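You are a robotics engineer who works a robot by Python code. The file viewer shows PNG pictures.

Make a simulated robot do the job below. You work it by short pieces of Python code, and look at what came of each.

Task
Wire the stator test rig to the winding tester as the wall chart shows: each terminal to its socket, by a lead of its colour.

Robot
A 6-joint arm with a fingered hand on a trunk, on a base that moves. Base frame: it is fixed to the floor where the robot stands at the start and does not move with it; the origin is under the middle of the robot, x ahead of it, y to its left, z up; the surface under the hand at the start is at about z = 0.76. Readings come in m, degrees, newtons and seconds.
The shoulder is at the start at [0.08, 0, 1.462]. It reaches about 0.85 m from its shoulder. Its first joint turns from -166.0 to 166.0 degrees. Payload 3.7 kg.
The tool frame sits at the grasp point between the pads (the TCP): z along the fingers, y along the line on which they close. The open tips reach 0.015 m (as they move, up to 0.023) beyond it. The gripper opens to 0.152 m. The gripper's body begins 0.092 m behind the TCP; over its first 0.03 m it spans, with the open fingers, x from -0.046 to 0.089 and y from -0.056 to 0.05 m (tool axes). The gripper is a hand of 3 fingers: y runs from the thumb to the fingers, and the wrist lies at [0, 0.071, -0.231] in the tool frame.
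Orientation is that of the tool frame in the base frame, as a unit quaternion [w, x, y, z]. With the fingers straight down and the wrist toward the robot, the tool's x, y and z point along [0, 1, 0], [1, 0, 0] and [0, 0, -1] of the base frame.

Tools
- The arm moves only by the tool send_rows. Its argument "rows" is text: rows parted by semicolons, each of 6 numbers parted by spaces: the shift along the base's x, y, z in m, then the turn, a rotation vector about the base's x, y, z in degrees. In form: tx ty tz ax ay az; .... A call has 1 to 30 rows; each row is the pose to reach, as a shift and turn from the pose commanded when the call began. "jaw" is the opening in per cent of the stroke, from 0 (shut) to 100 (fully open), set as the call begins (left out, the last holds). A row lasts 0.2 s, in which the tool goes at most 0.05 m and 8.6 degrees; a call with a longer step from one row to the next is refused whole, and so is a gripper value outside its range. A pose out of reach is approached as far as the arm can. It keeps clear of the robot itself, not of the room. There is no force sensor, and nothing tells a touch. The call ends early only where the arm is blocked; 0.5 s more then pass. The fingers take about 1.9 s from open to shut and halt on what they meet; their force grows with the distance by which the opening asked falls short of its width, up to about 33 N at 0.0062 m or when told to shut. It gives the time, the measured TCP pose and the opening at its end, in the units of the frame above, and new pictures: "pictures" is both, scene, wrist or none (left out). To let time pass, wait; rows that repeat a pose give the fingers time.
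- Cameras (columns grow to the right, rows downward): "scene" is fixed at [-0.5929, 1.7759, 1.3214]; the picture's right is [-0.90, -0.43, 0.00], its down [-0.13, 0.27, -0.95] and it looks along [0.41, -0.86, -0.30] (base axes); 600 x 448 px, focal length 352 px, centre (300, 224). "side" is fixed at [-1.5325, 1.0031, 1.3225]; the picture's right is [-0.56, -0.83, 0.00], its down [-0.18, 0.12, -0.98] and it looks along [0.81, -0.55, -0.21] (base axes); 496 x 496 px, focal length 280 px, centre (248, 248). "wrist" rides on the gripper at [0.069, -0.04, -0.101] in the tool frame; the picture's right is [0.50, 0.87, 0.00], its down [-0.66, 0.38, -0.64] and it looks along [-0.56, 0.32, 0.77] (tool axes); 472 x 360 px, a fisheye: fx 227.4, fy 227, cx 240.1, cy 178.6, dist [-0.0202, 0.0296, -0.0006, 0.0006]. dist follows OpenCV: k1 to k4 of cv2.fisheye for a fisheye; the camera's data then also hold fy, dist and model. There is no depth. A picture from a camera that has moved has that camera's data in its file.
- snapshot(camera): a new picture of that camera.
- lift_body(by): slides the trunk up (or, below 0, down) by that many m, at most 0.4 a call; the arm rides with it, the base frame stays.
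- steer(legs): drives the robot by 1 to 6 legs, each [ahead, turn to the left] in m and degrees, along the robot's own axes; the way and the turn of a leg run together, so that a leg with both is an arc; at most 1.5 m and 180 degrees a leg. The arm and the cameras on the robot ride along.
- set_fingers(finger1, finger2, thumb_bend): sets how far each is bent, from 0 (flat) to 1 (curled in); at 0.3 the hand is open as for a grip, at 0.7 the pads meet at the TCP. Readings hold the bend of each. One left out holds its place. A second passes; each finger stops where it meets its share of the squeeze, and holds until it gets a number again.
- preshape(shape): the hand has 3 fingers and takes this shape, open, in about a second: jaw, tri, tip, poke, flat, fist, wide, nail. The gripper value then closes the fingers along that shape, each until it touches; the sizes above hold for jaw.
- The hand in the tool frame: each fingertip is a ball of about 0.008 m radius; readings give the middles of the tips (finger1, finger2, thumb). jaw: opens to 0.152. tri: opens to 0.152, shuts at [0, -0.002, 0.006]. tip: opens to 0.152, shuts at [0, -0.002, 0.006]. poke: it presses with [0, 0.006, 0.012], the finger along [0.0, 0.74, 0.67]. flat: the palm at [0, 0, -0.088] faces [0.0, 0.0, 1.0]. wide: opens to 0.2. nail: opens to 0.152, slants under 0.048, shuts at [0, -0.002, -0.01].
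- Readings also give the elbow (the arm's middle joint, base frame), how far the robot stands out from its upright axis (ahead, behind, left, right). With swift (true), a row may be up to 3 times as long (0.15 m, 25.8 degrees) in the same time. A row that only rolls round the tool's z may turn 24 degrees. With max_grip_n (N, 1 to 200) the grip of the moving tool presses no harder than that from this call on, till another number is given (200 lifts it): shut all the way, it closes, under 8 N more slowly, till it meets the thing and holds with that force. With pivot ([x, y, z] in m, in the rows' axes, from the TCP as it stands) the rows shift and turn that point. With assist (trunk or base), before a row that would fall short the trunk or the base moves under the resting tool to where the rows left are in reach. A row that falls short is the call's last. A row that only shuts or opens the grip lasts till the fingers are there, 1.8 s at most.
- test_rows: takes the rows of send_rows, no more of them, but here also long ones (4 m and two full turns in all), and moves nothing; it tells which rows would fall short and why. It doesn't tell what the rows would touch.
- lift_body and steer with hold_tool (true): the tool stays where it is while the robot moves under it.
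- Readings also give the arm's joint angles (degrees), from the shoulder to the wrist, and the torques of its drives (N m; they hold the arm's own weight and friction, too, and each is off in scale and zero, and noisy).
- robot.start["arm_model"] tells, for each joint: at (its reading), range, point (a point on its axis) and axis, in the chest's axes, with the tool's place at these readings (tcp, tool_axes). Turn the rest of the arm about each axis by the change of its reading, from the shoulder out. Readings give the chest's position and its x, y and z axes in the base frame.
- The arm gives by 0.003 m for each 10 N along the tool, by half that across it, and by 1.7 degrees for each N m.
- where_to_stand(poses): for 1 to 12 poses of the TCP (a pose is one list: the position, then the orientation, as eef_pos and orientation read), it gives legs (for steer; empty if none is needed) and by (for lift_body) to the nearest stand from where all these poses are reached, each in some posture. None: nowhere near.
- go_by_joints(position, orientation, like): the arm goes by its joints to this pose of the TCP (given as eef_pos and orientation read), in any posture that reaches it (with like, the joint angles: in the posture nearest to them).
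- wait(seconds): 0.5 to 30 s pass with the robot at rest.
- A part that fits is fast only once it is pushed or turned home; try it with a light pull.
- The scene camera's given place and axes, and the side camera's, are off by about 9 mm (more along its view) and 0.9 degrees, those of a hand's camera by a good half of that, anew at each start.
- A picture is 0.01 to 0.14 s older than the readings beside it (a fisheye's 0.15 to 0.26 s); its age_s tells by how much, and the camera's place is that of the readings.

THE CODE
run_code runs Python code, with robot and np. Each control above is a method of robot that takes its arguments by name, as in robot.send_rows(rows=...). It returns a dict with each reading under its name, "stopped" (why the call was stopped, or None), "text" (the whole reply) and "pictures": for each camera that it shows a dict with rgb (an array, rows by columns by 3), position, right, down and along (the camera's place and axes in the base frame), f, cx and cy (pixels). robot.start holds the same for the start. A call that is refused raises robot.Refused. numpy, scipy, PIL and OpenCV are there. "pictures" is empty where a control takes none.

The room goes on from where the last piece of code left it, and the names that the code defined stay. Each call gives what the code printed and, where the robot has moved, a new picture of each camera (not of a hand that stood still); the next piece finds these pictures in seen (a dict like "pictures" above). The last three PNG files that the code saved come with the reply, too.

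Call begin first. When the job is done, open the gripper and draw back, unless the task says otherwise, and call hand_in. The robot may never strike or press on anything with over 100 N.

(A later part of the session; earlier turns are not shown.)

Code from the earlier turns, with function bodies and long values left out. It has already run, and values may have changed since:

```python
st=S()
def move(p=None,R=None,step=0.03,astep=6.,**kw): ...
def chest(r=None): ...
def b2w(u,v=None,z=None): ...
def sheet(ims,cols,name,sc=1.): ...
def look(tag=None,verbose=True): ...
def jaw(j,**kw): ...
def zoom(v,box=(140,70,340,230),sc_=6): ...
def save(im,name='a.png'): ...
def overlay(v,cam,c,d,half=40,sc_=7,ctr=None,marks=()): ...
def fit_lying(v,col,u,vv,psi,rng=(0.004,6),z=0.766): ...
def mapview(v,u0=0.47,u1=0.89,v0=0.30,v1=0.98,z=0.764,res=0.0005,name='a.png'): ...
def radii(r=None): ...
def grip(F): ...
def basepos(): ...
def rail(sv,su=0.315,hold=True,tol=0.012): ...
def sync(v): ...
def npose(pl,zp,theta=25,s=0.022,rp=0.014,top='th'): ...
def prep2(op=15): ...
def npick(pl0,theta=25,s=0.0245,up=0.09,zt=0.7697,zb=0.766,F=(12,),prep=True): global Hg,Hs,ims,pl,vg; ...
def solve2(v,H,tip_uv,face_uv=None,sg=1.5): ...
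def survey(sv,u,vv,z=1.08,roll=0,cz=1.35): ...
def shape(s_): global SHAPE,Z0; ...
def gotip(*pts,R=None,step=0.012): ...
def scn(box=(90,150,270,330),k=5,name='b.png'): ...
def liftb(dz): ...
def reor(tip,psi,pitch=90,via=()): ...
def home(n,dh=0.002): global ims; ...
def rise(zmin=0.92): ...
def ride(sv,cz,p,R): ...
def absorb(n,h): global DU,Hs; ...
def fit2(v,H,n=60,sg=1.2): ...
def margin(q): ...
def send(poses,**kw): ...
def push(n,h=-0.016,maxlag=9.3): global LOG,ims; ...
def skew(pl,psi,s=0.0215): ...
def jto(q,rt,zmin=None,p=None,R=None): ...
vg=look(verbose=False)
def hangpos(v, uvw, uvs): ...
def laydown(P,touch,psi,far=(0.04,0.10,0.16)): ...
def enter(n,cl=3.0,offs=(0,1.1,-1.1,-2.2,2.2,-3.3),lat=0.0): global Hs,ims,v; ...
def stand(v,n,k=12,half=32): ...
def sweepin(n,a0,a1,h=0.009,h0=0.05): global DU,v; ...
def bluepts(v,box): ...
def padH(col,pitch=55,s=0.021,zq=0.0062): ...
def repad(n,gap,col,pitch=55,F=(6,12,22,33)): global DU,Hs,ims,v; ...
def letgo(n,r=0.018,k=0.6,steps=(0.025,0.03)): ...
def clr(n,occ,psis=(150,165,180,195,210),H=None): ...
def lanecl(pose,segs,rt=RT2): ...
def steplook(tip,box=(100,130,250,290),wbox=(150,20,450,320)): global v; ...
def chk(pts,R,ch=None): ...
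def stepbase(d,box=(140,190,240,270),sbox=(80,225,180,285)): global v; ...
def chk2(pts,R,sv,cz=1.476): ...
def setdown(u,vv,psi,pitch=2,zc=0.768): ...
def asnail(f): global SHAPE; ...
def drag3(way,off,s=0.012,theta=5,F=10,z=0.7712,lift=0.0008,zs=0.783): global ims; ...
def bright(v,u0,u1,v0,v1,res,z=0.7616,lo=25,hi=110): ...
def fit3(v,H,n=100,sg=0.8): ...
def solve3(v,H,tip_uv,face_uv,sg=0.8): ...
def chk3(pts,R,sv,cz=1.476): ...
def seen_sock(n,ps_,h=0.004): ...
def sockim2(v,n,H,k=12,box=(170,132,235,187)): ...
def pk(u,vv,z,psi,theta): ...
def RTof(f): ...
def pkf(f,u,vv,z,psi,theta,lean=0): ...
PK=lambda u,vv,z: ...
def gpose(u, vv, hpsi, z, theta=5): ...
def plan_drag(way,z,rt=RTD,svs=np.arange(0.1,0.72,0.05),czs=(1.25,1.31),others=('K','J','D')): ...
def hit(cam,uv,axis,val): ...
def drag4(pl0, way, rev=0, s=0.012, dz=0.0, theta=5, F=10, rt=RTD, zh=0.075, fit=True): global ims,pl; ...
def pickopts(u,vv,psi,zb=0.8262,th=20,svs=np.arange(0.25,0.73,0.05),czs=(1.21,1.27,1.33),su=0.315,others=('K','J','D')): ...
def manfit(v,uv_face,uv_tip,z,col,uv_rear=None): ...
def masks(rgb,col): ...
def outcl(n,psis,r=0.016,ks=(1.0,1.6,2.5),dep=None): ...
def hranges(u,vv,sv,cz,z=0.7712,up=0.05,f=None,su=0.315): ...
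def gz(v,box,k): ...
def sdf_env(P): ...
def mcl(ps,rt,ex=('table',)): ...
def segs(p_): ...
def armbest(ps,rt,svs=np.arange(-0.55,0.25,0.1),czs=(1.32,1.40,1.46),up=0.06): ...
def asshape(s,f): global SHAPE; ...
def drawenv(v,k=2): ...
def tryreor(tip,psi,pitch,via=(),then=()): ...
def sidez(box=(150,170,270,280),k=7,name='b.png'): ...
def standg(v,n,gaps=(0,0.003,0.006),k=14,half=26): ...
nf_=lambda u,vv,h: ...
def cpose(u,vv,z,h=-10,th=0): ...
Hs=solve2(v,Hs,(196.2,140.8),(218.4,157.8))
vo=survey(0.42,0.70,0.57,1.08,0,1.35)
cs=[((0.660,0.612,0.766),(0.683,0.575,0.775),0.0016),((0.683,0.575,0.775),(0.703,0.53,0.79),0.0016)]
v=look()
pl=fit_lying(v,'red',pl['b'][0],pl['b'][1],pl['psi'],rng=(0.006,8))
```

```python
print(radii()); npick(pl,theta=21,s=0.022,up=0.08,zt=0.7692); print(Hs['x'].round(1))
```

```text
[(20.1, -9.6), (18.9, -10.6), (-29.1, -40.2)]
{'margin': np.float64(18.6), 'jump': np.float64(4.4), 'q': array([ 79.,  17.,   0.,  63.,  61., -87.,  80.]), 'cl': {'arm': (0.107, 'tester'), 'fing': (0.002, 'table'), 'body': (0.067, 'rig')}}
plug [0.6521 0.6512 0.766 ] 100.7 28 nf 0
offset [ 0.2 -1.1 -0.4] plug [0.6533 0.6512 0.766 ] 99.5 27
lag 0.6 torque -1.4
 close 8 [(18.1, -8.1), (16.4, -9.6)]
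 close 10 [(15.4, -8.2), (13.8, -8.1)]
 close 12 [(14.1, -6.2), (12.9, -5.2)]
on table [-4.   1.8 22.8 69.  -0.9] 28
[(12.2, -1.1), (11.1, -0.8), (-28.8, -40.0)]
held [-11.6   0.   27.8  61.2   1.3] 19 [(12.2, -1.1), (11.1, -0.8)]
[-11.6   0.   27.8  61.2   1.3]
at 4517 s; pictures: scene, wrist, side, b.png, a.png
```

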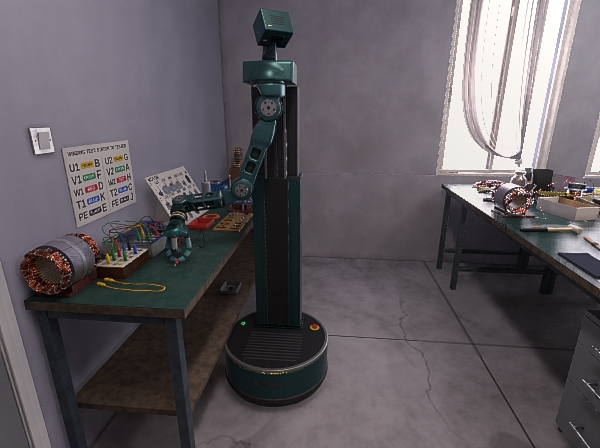

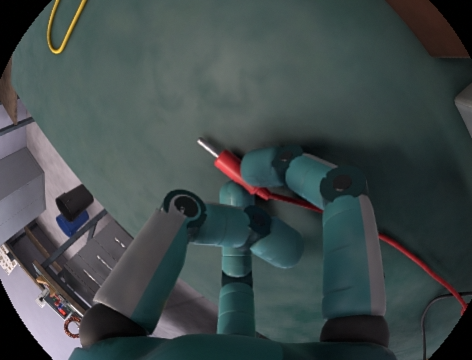

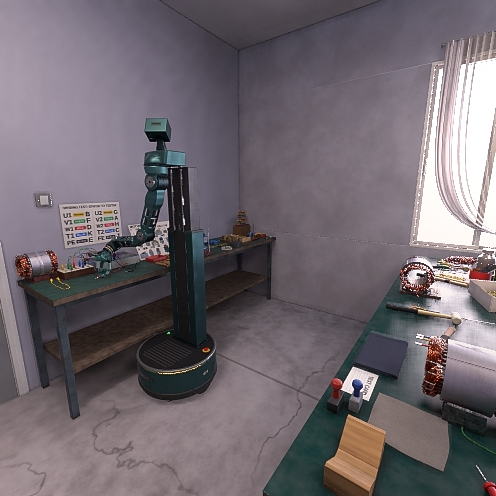

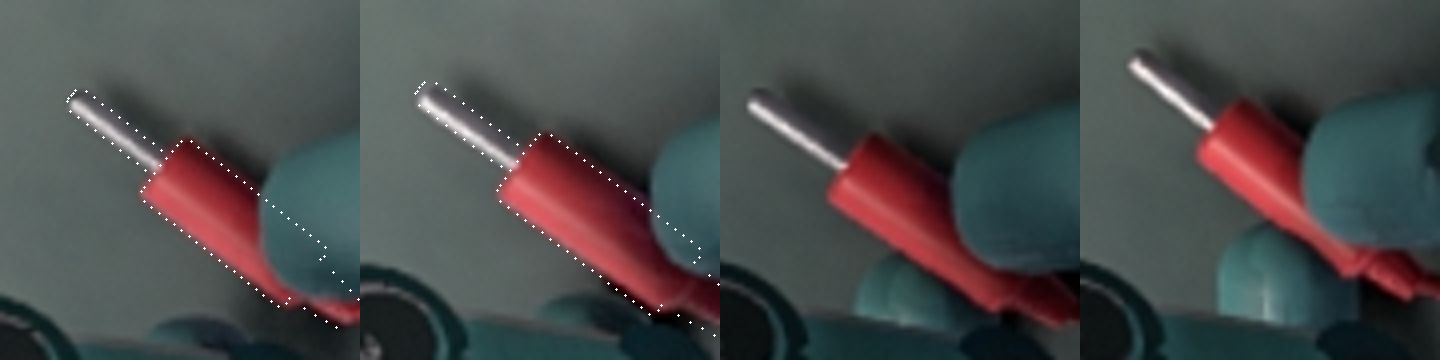

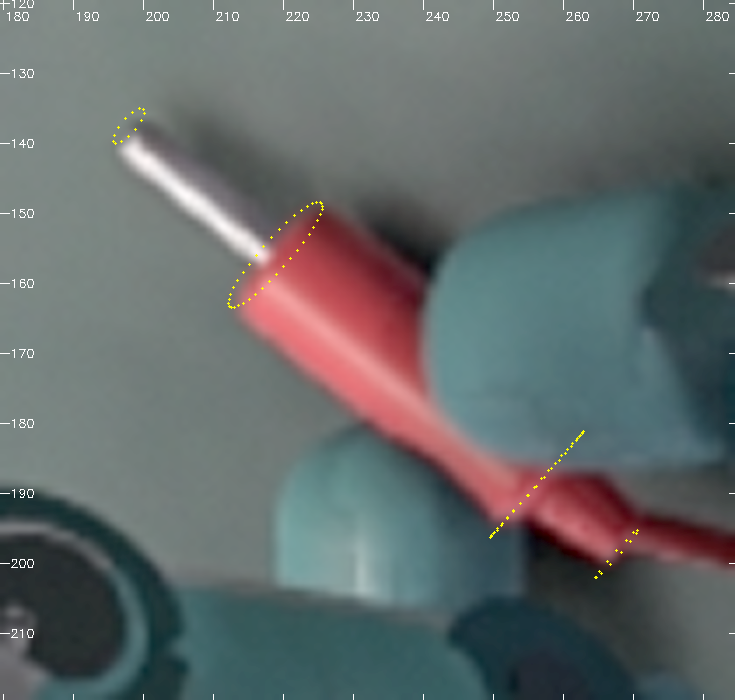

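```python
Hs=solve2(vg,Hs,(198.3,138.8),(219.5,156.3))
gotip((0.655,0.665,0.82),(0.68,0.66,0.88)); liftb(1.477-chest()[0][2])
print(tryreor((0.76,0.61,1.05),180,90)); reor((0.76,0.61,1.05),180); rail(0.58)
v=look(verbose=False); scn((80,140,240,300),5.5)
print(tryreor((0.85,0.62,1.07),185,90,then=((0.94,0.64,1.03),(0.945,0.66,1.0))))
```

```text
held [-11.8   0.   27.3  61.    0.4]
[0.68 0.66 0.88] [ 82.  18.   0.  88.  62. -99. 104.] [(12.2, -1.1), (11.1, -0.8)]
chest 1.474 [0.678 0.659 1.005] [(12.2, -1.1), (11.1, -0.8)]
{'margin': np.float64(3.4), 'jump': np.float64(4.1), 'q': array([  55.,   10.,    0.,  113.,  -13., -106.,   30.]), 'cl': {'arm': (0.244, 'wall'), 'fing': (0.211, 'tester'), 'body': (0.226, 'wall')}}
[0.76 0.61 1.05] [  55.   10.    0.  113.  -13. -106.   30.] [(12.0, -0.6), (11.1, -0.8)]
base {'u': 0.311, 'v': 0.5, 'hd': 90.3, 'su': 0.313, 'sv': 0.577, 'z': 1.474}
{'margin': np.float64(9.6), 'jump': np.float64(5.0), 'q': array([ 81.,  30.,   0.,  70.,  -2., -79.,   5.]), 'cl': {'arm': (0.176, 'wall'), 'fing': (0.057, 'wall'), 'body': (0.12, 'wall')}}
at 4530 s; pictures: scene, wrist, side, b.png
```

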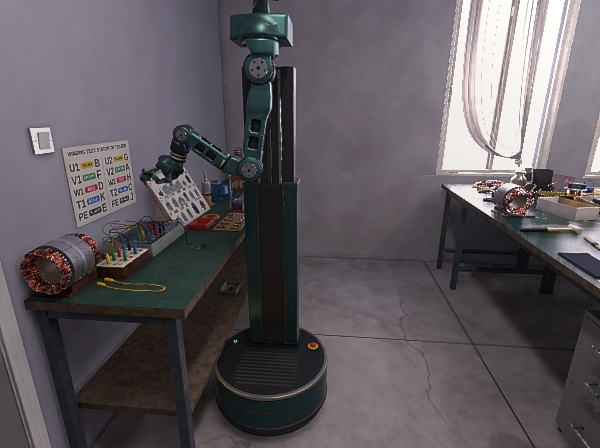

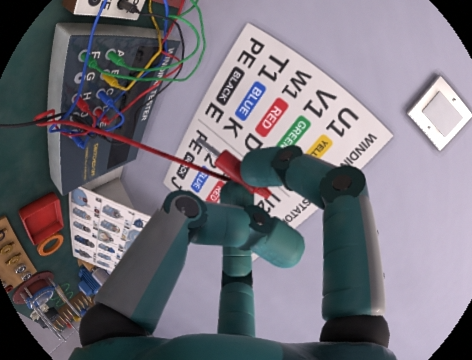

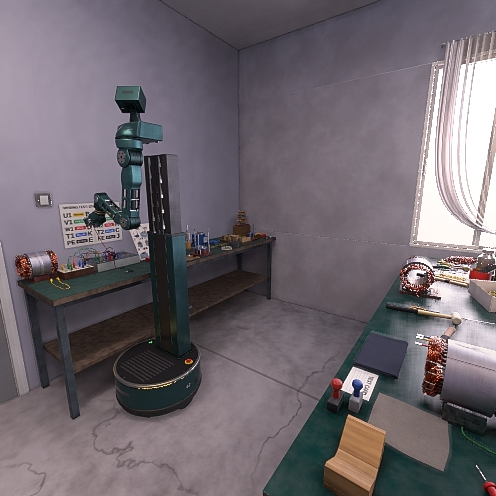

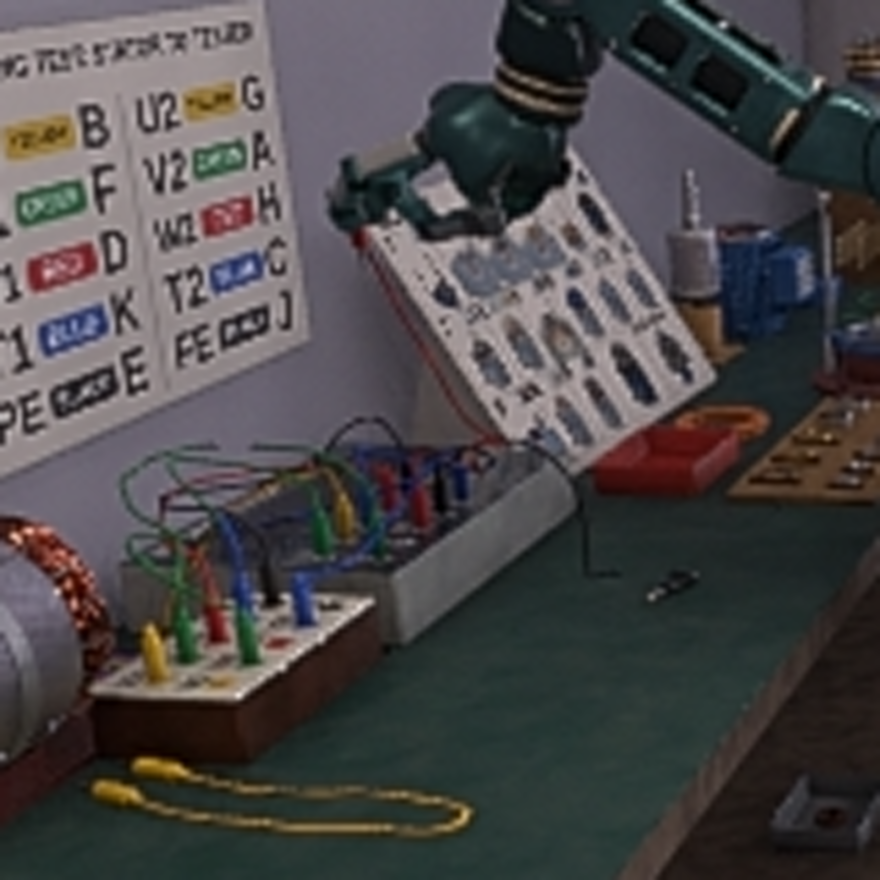

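```python
v=look(); save(bright(zoom(v,(0,50,160,180),6.5)) if False else (255*(zoom(v,(0,50,160,180),6.5)/255.)**0.7),'a.png'); im=zoom(robot.snapshot(camera='scene')['pictures']['scene'],(130,195,215,260),12); save(255*(im/255.)**0.7,'b.png'); print(radii())
```

```text
loc n=4 med px 0.04 true-cmd mm [ 1.3  0.1 -0. ] deg [-0.03  0.02  0.  ] true-read [-0.5 -0.3  0.2]
[(12.0, -0.6), (11.1, -0.8), (-28.8, -40.0)]
at 4531 s; pictures: scene, wrist, side, a.png, b.png
```

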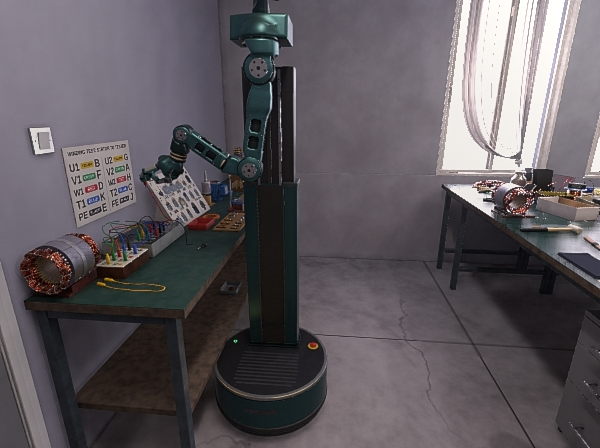

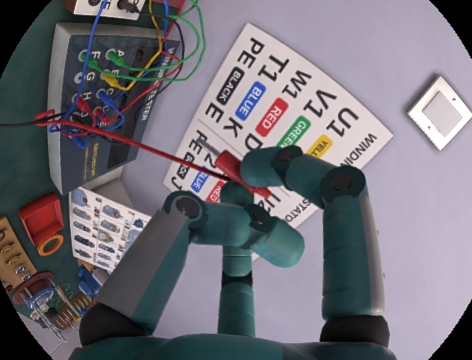

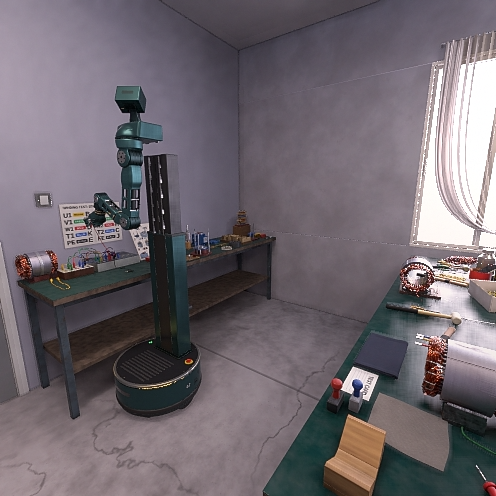

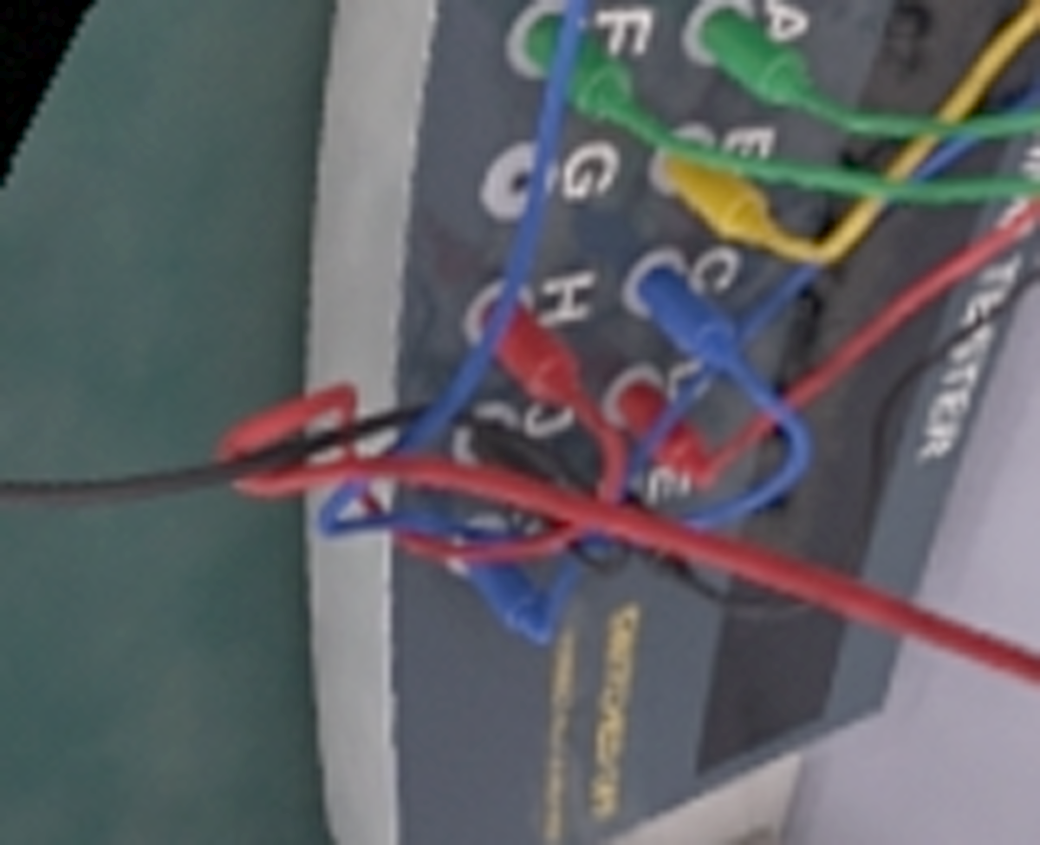

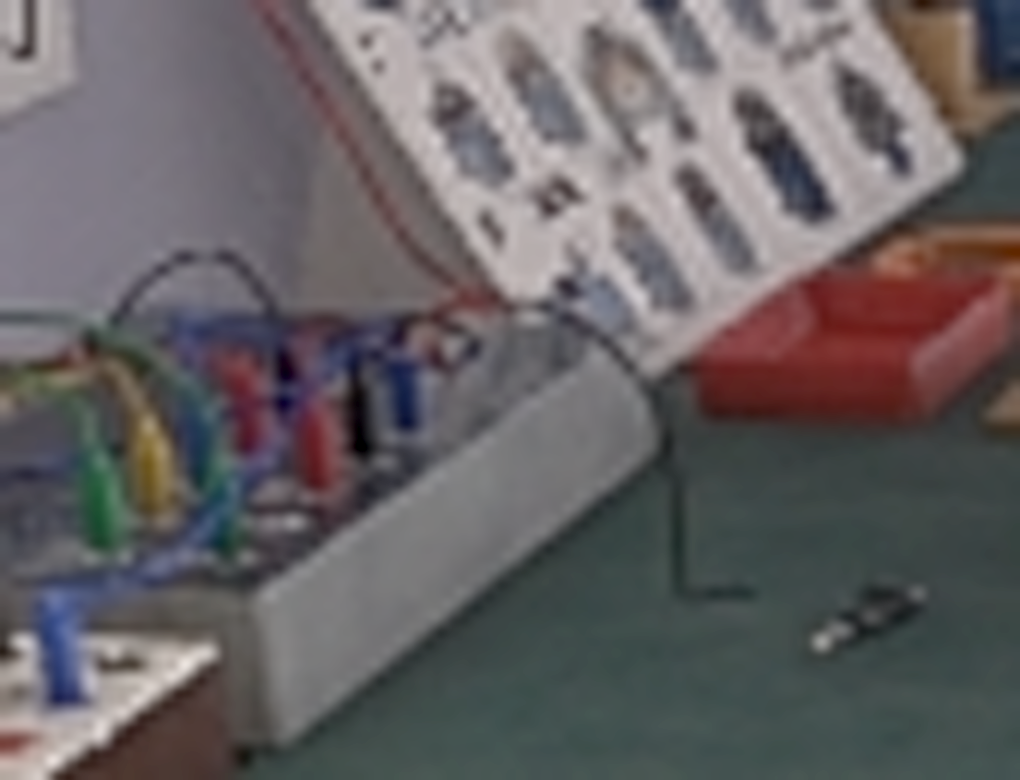

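```python
def gzv(v,box,k,g=0.7): return (255*(zoom(v,box,k)/255.)**g).astype(np.uint8)
gotip((0.75,0.56,1.05)); v=look(verbose=False); save(gzv(v,(0,30,180,190),5.5),'a.png')
gotip((0.75,0.51,1.03)); v=look(verbose=False); save(gzv(v,(0,10,200,190),5),'b.png')
```

```text
[0.75 0.56 1.05] [  93.   -1.    0.  127.    0. -105.   -2.] [(12.0, -0.6), (11.1, -0.8)]
[0.75 0.51 1.03] [ 104.   -1.    0.  122.    4. -100.  -12.] [(12.0, -0.6), (11.1, -0.8)]
at 4535 s; pictures: scene, wrist, side, a.png, b.png
```

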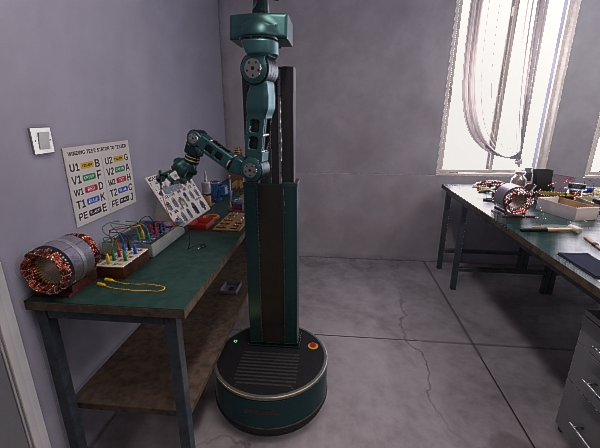

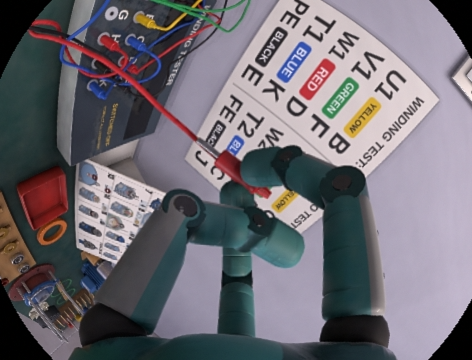

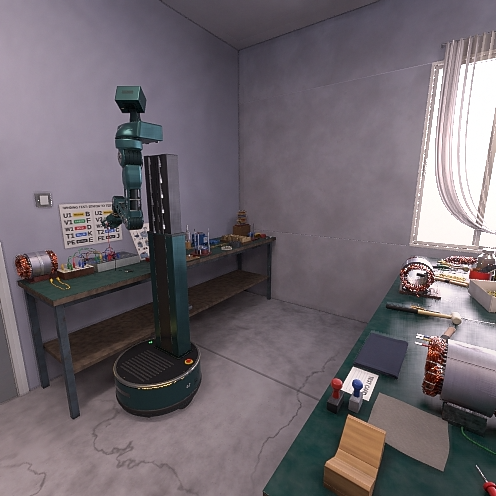

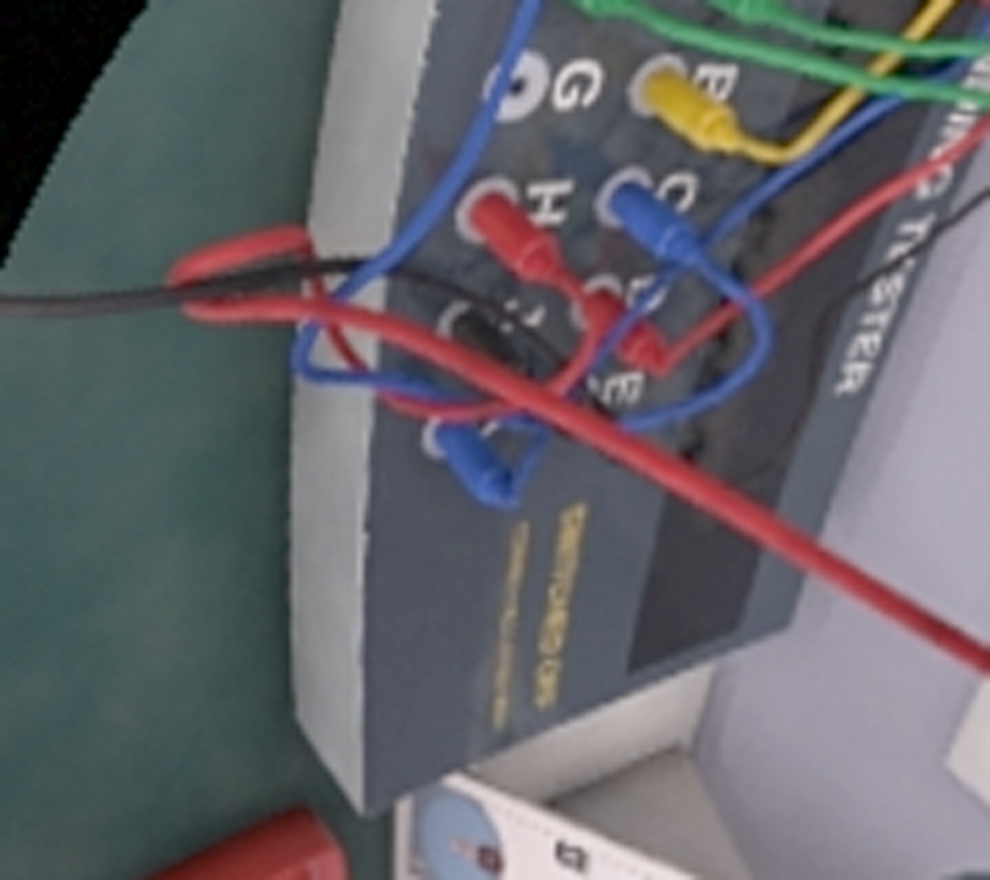

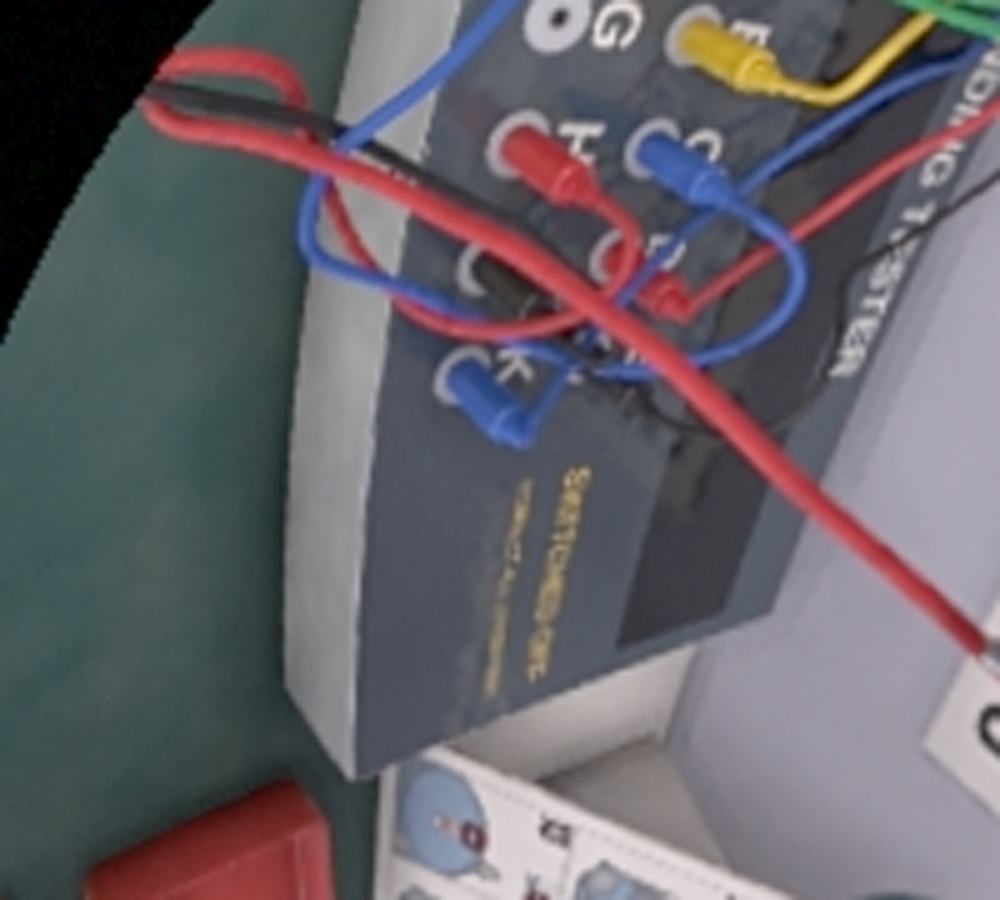

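```python
def scz(box=(130,170,240,270),k=8,name='b.png',g=0.7):
    im=zoom(robot.snapshot(camera='scene')['pictures']['scene'],box,k); im=(255*(im/255.)**g).astype(np.uint8)
    if name: save(im,name)
    return im
rail(0.46)
ims=[]
for t in ((0.76,0.43,1.02),(0.77,0.36,1.02),(0.78,0.30,1.02)):
    gotip(t,step=0.008); v=look(verbose=False); ims.append(scz((135,175,235,265),5,None))
sheet(ims,3,'b.png'); save(gzv(v,(60,0,300,160),4),'a.png')
```

```text
base {'u': 0.314, 'v': 0.377, 'hd': 90.4, 'su': 0.314, 'sv': 0.459, 'z': 1.475}
[0.76 0.43 1.02] [ 96.  -1.   0. 120.   1. -98.  -4.] [(12.0, -0.6), (11.1, -0.8)]
[0.77 0.36 1.02] [109.   3.   0. 115.   6. -98. -16.] [(12.0, -0.6), (11.1, -0.8)]
[0.78 0.3  1.02] [118.   8.   0. 109.   9. -97. -25.] [(12.0, -0.6), (11.1, -0.8)]
at 4546 s; pictures: scene, wrist, side, b.png, a.png
```

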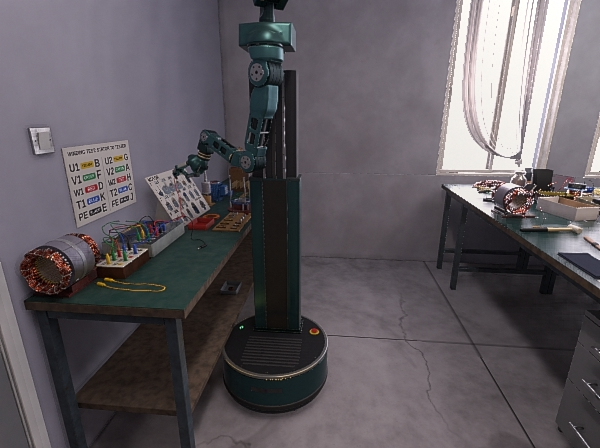

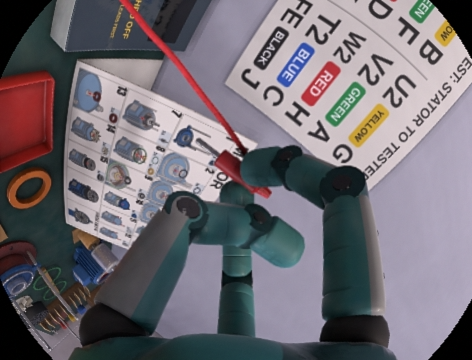

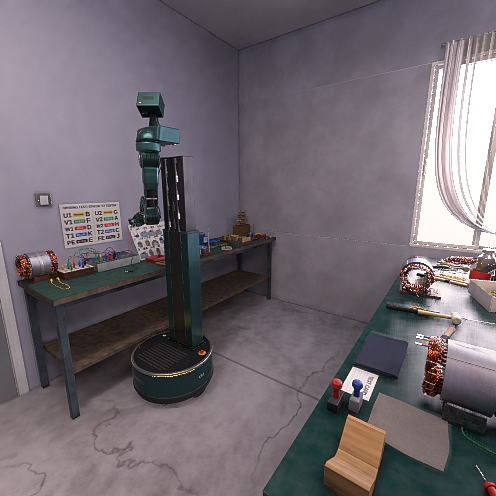

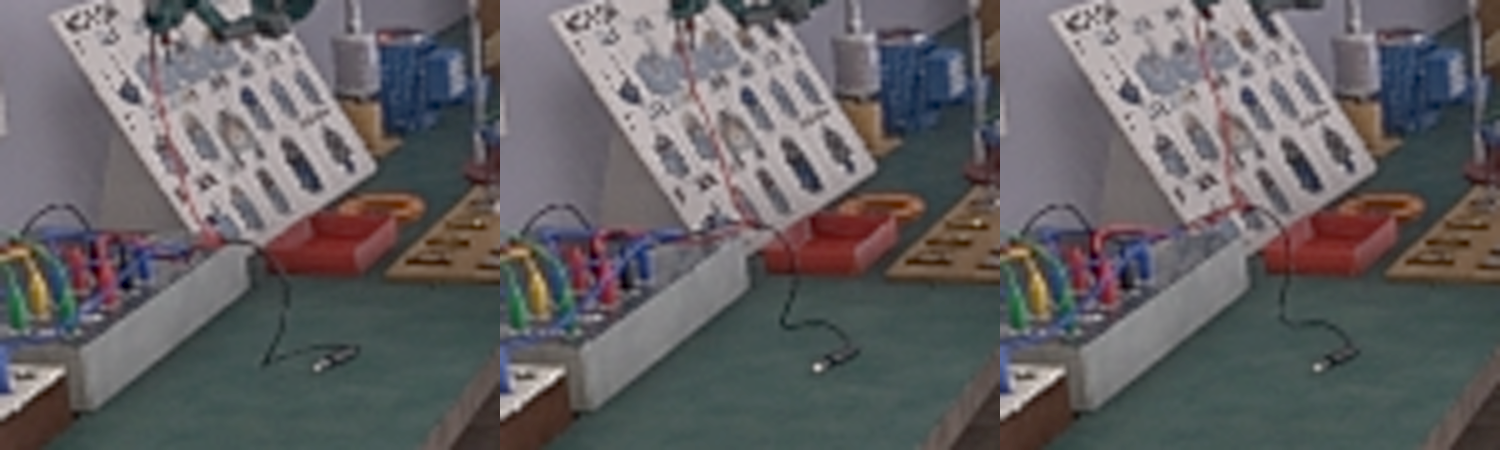

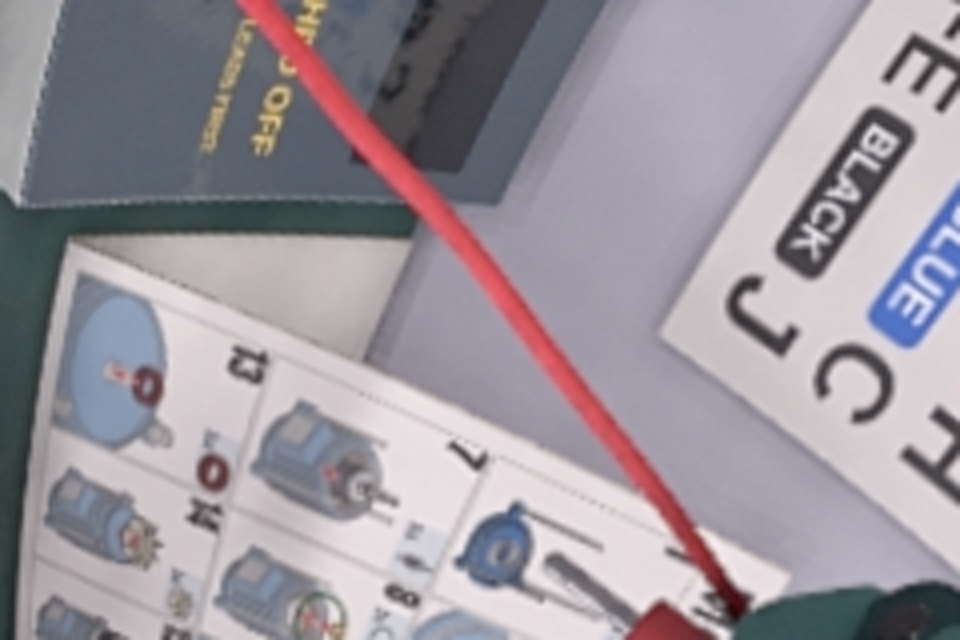

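```python
for psi,pit in ((100,0),(80,0),(65,0),(100,30),(120,45)):
    print(psi,pit,tryreor((0.77,0.37,1.07),psi,pit))
print(basepos())
```

```text
100 0 no ik
80 0 no ik
65 0 {'margin': np.float64(2.8), 'jump': np.float64(5.3), 'q': array([ 127.,   31.,    0.,   76.,   73., -108.,  103.]), 'cl': {'arm': (0.263, 'wall'), 'fing': (0.177, 'mchart'), 'body': (0.162, 'wall')}}
100 30 no ik
120 45 no ik
{'u': np.float64(0.314), 'v': np.float64(0.378), 'hd': 90.4, 'su': np.float64(0.313), 'sv': np.float64(0.459), 'z': np.float64(1.475)}
at 4546 s; pictures: none, as the robot has not moved
```

```python
gotip((0.77,0.35,1.02)); rail(0.25)
for psi,pit in ((100,0),(80,0),(130,45)):
    print(psi,pit,tryreor((0.75,0.39,1.07),psi,pit))
```

```text
[0.77 0.35 1.02] [111.   3.   0. 115.   7. -98. -18.] [(12.0, -0.6), (11.1, -0.8)]
base {'u': 0.314, 'v': 0.167, 'hd': 90.2, 'su': 0.313, 'sv': 0.249, 'z': 1.474}
100 0 {'margin': np.float64(-3.1), 'jump': np.float64(4.4), 'q': array([  98.,   34.,    0.,   71.,   73., -112.,   99.]), 'cl': {'arm': (0.158, 'wall'), 'fing': (0.149, 'mchart'), 'body': (0.144, 'wall')}}
80 0 {'margin': np.float64(7.8), 'jump': np.float64(4.7), 'q': array([ 99.,  21.,   0.,  93.,  71., -98., 113.]), 'cl': {'arm': (0.231, 'wall'), 'fing': (0.173, 'mchart'), 'body': (0.163, 'wall')}}
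130 45 no ik
at 4552 s; pictures: scene, wrist, side
```

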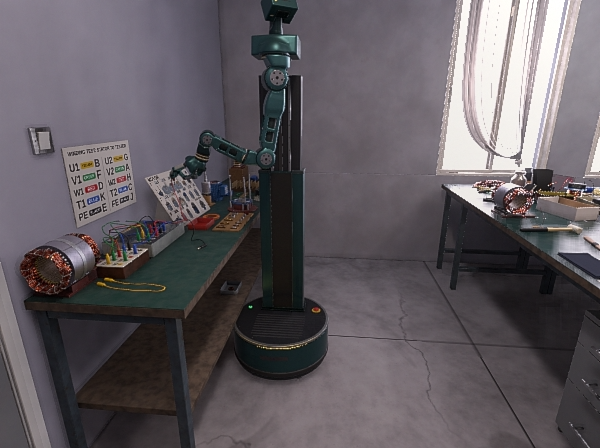

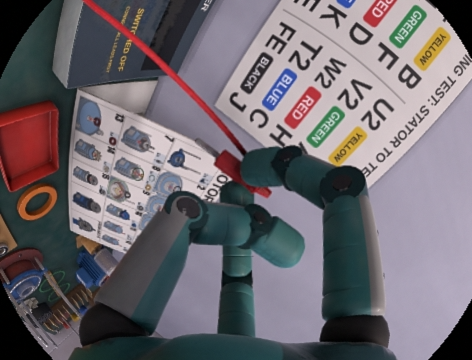

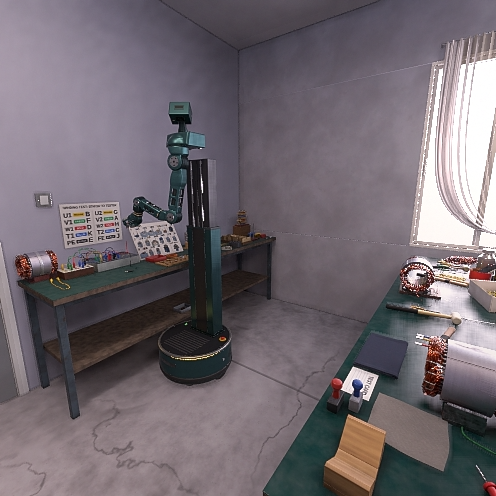

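```python
reor((0.75,0.42,1.08),85,0); st.r=robot.wait(seconds=1); v=look(); scz((135,150,245,265),8); save(gzv(v,(230,30,460,260),4),'a.png')
```

```text
[0.75 0.42 1.08] [ 95.  24.   0.  91.  71. -99. 114.] [(12.0, -0.6), (11.1, -0.8)]
loc n=9 med px 0.05 true-cmd mm [-0.2  0.1 -0.3] deg [ 0.09 -0.03 -0.  ] true-read [-0.8 -0.6 -0.1]
at 4559 s; pictures: scene, wrist, side, b.png, a.png
```

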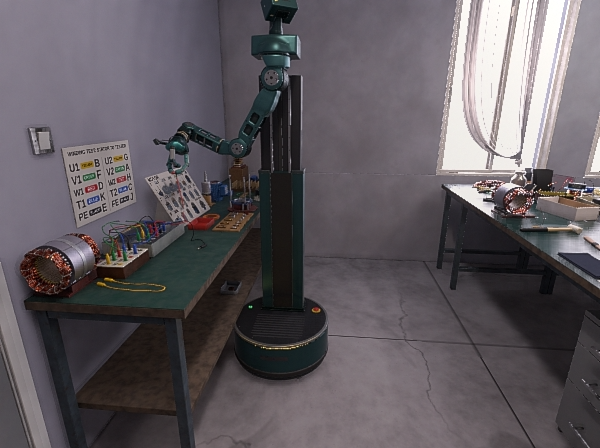

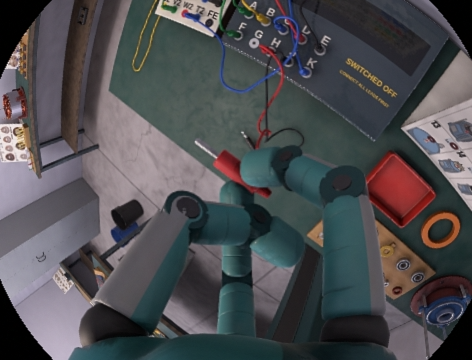

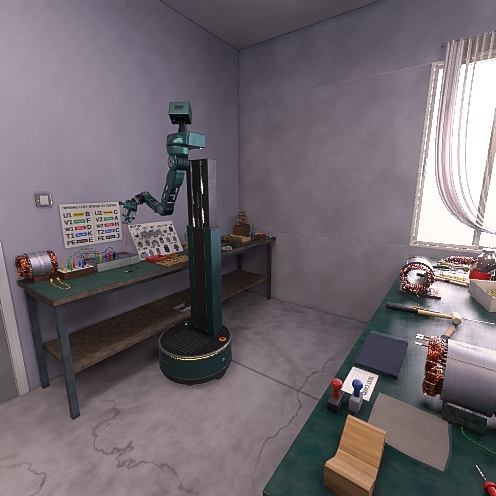

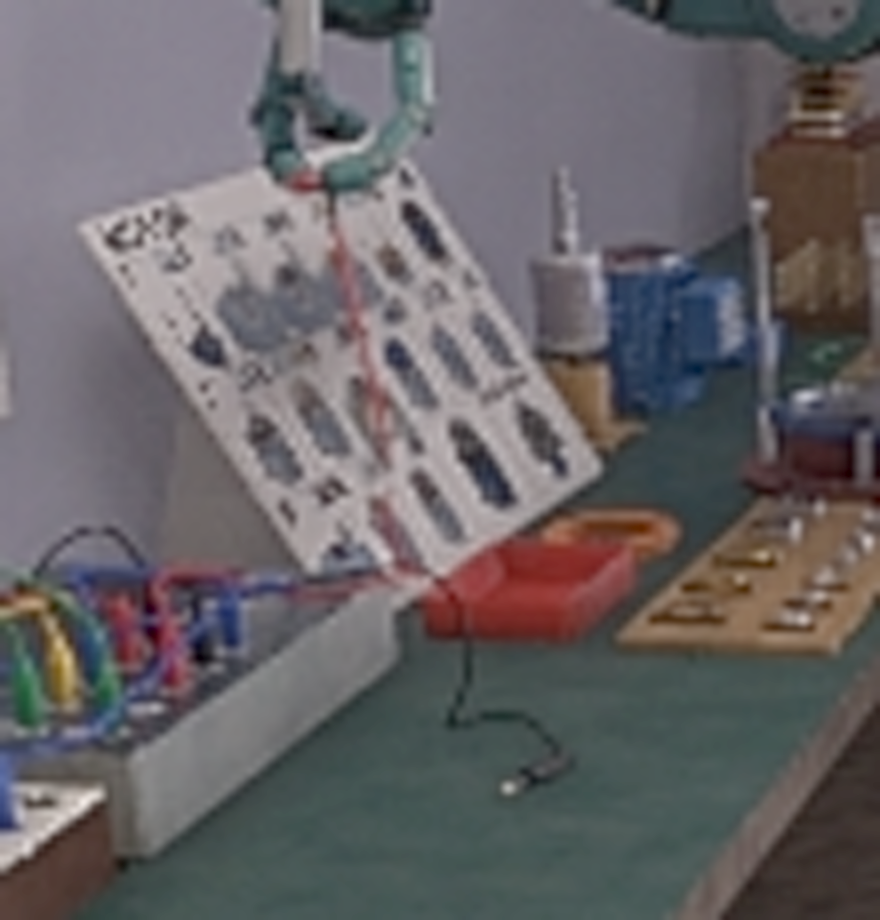

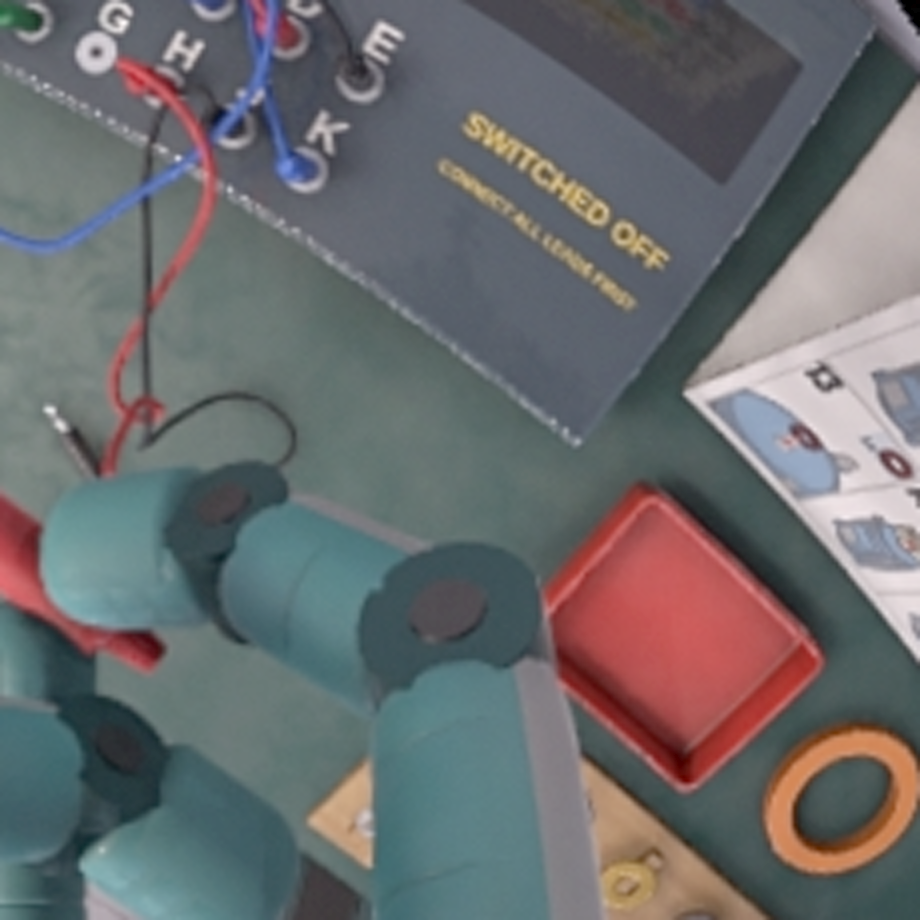

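```python
save(gzv(v,(235,70,315,160),11),'a.png'); gotip((0.70,0.38,1.04),step=0.008); v=look(verbose=False); save(gzv(v,(220,20,380,180),6),'c.png'); scz((135,150,245,265),7)
```

```text
[0.7  0.38 1.04] [ 102.   15.    0.   96.   72. -104.  108.] [(12.0, -0.6), (11.1, -0.8)]
at 4563 s; pictures: scene, wrist, side, a.png, c.png, b.png
```

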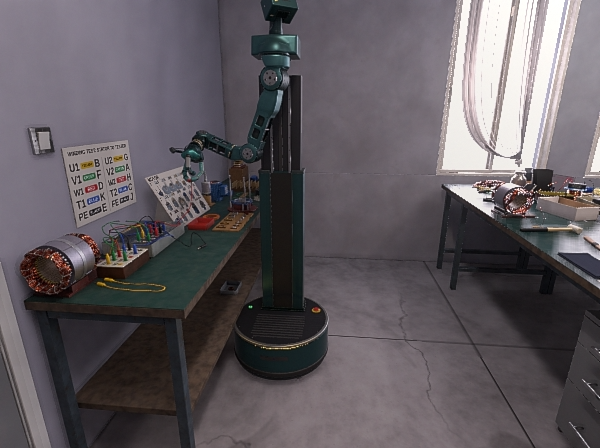

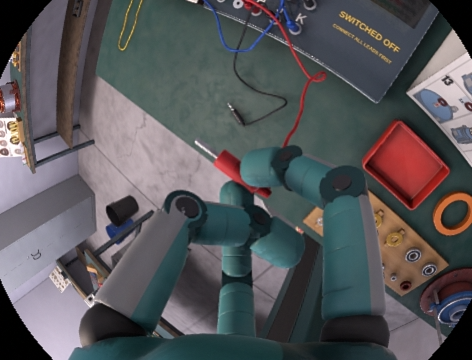

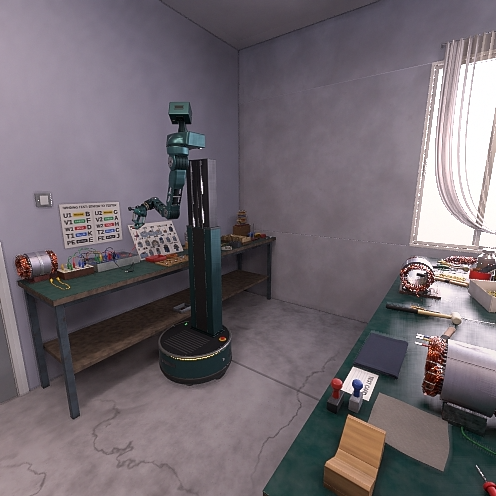

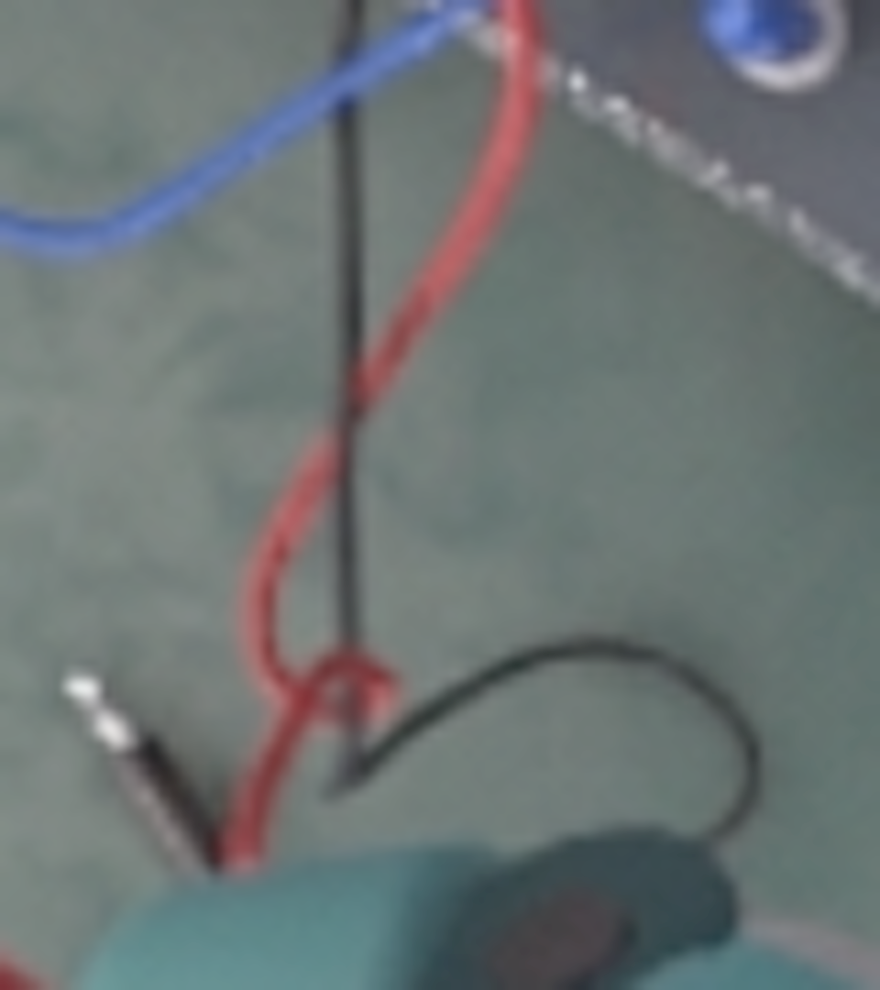

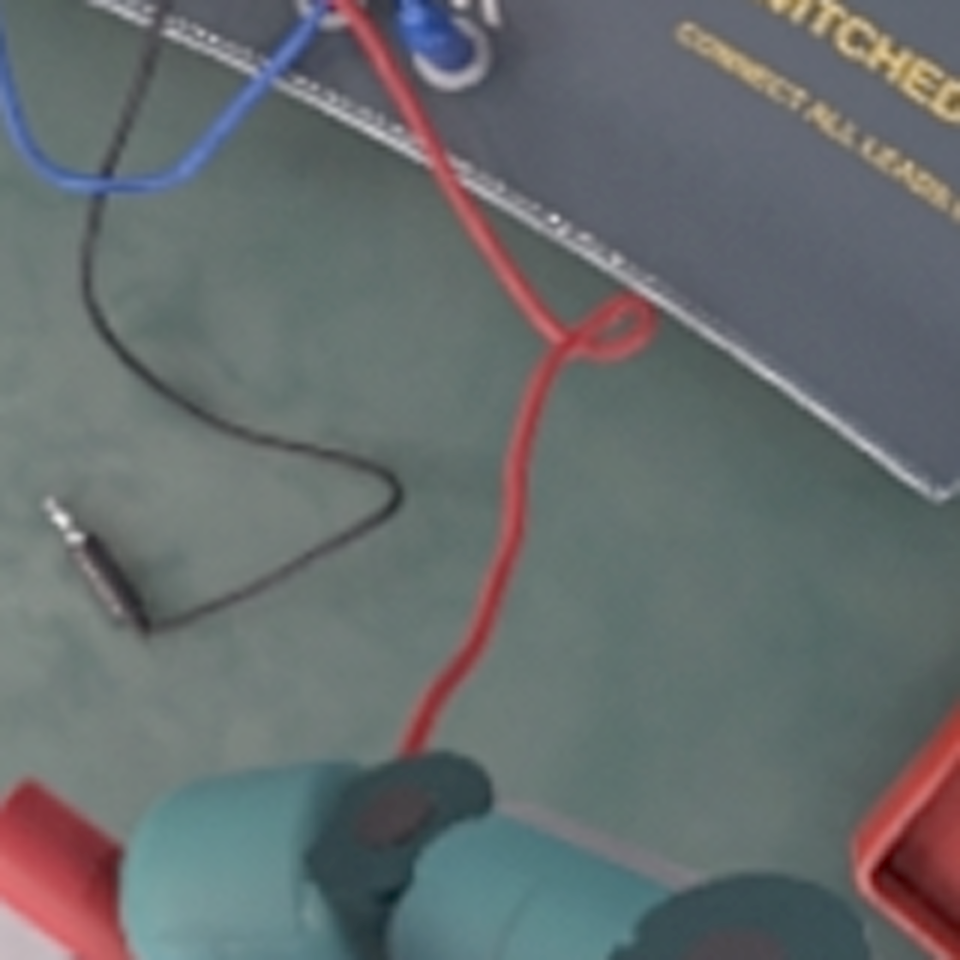

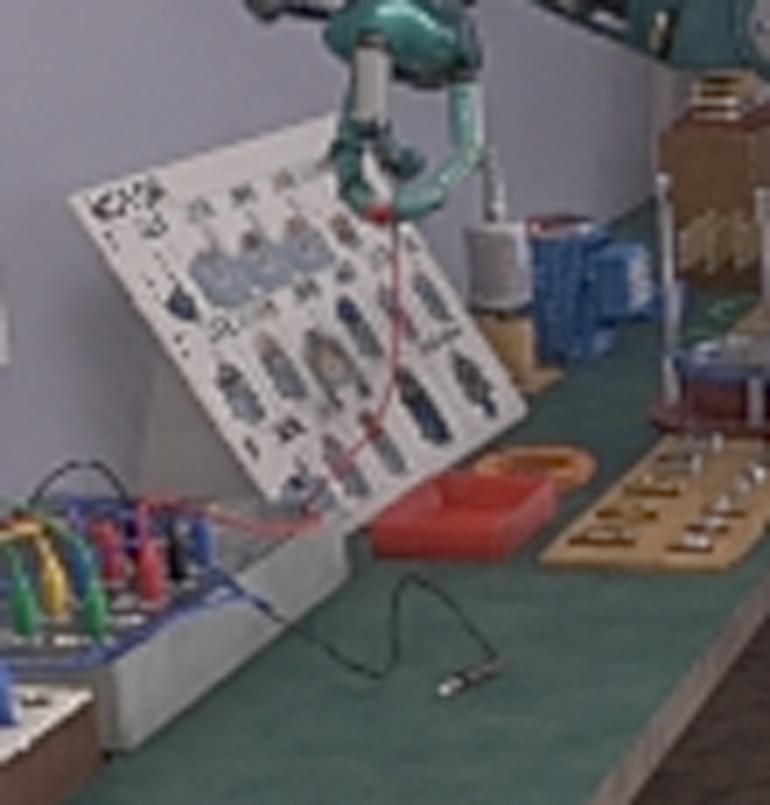

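```python
gotip((0.74,0.40,1.12),(0.79,0.47,1.19),step=0.008); print(tryreor((0.86,0.53,1.19),60,0)); reor((0.86,0.53,1.19),60,0); rail(0.50); v=look(verbose=False); scz((90,120,245,275),6)
for t,ps_,pit in (((0.90,0.56,1.12),180,90),((0.92,0.56,1.10),185,90),((0.92,0.58,1.08),185,90)): print(t,tryreor(t,ps_,pit))
```

```text
[0.79 0.47 1.19] [ 89.  38.   0.  91.  70. -99. 129.] [(12.0, -0.6), (11.1, -0.8)]
{'margin': np.float64(18.8), 'jump': np.float64(3.2), 'q': array([ 78.,  37.,   0.,  93.,  46., -76., 145.]), 'cl': {'arm': (0.174, 'wall'), 'fing': (0.123, 'wall'), 'body': (0.078, 'wall')}}
[0.86 0.53 1.19] [ 78.  37.   0.  93.  46. -76. 145.] [(12.0, -0.6), (11.1, -0.8)]
base {'u': 0.315, 'v': 0.419, 'hd': 90.5, 'su': 0.313, 'sv': 0.498, 'z': 1.473}
(0.9, 0.56, 1.12) {'margin': np.float64(5.7), 'jump': np.float64(4.9), 'q': array([  81.,   28.,    0.,  101.,   -4., -108.,    8.]), 'cl': {'arm': (0.191, 'wall'), 'fing': (0.103, 'wall'), 'body': (0.08, 'wall')}}
(0.92, 0.56, 1.1) {'margin': np.float64(10.6), 'jump': np.float64(5.2), 'q': array([  84.,   29.,    0.,   94.,   -1., -102.,    2.]), 'cl': {'arm': (0.191, 'wall'), 'fing': (0.082, 'wall'), 'body': (0.08, 'wall')}}
(0.92, 0.58, 1.08) {'margin': np.float64(12.7), 'jump': np.float64(5.1), 'q': array([ 81.,  28.,   0.,  91.,  -2., -98.,   4.]), 'cl': {'arm': (0.19, 'wall'), 'fing': (0.082, 'wall'), 'body': (0.08, 'wall')}}
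at 4577 s; pictures: scene, wrist, side, b.png
```

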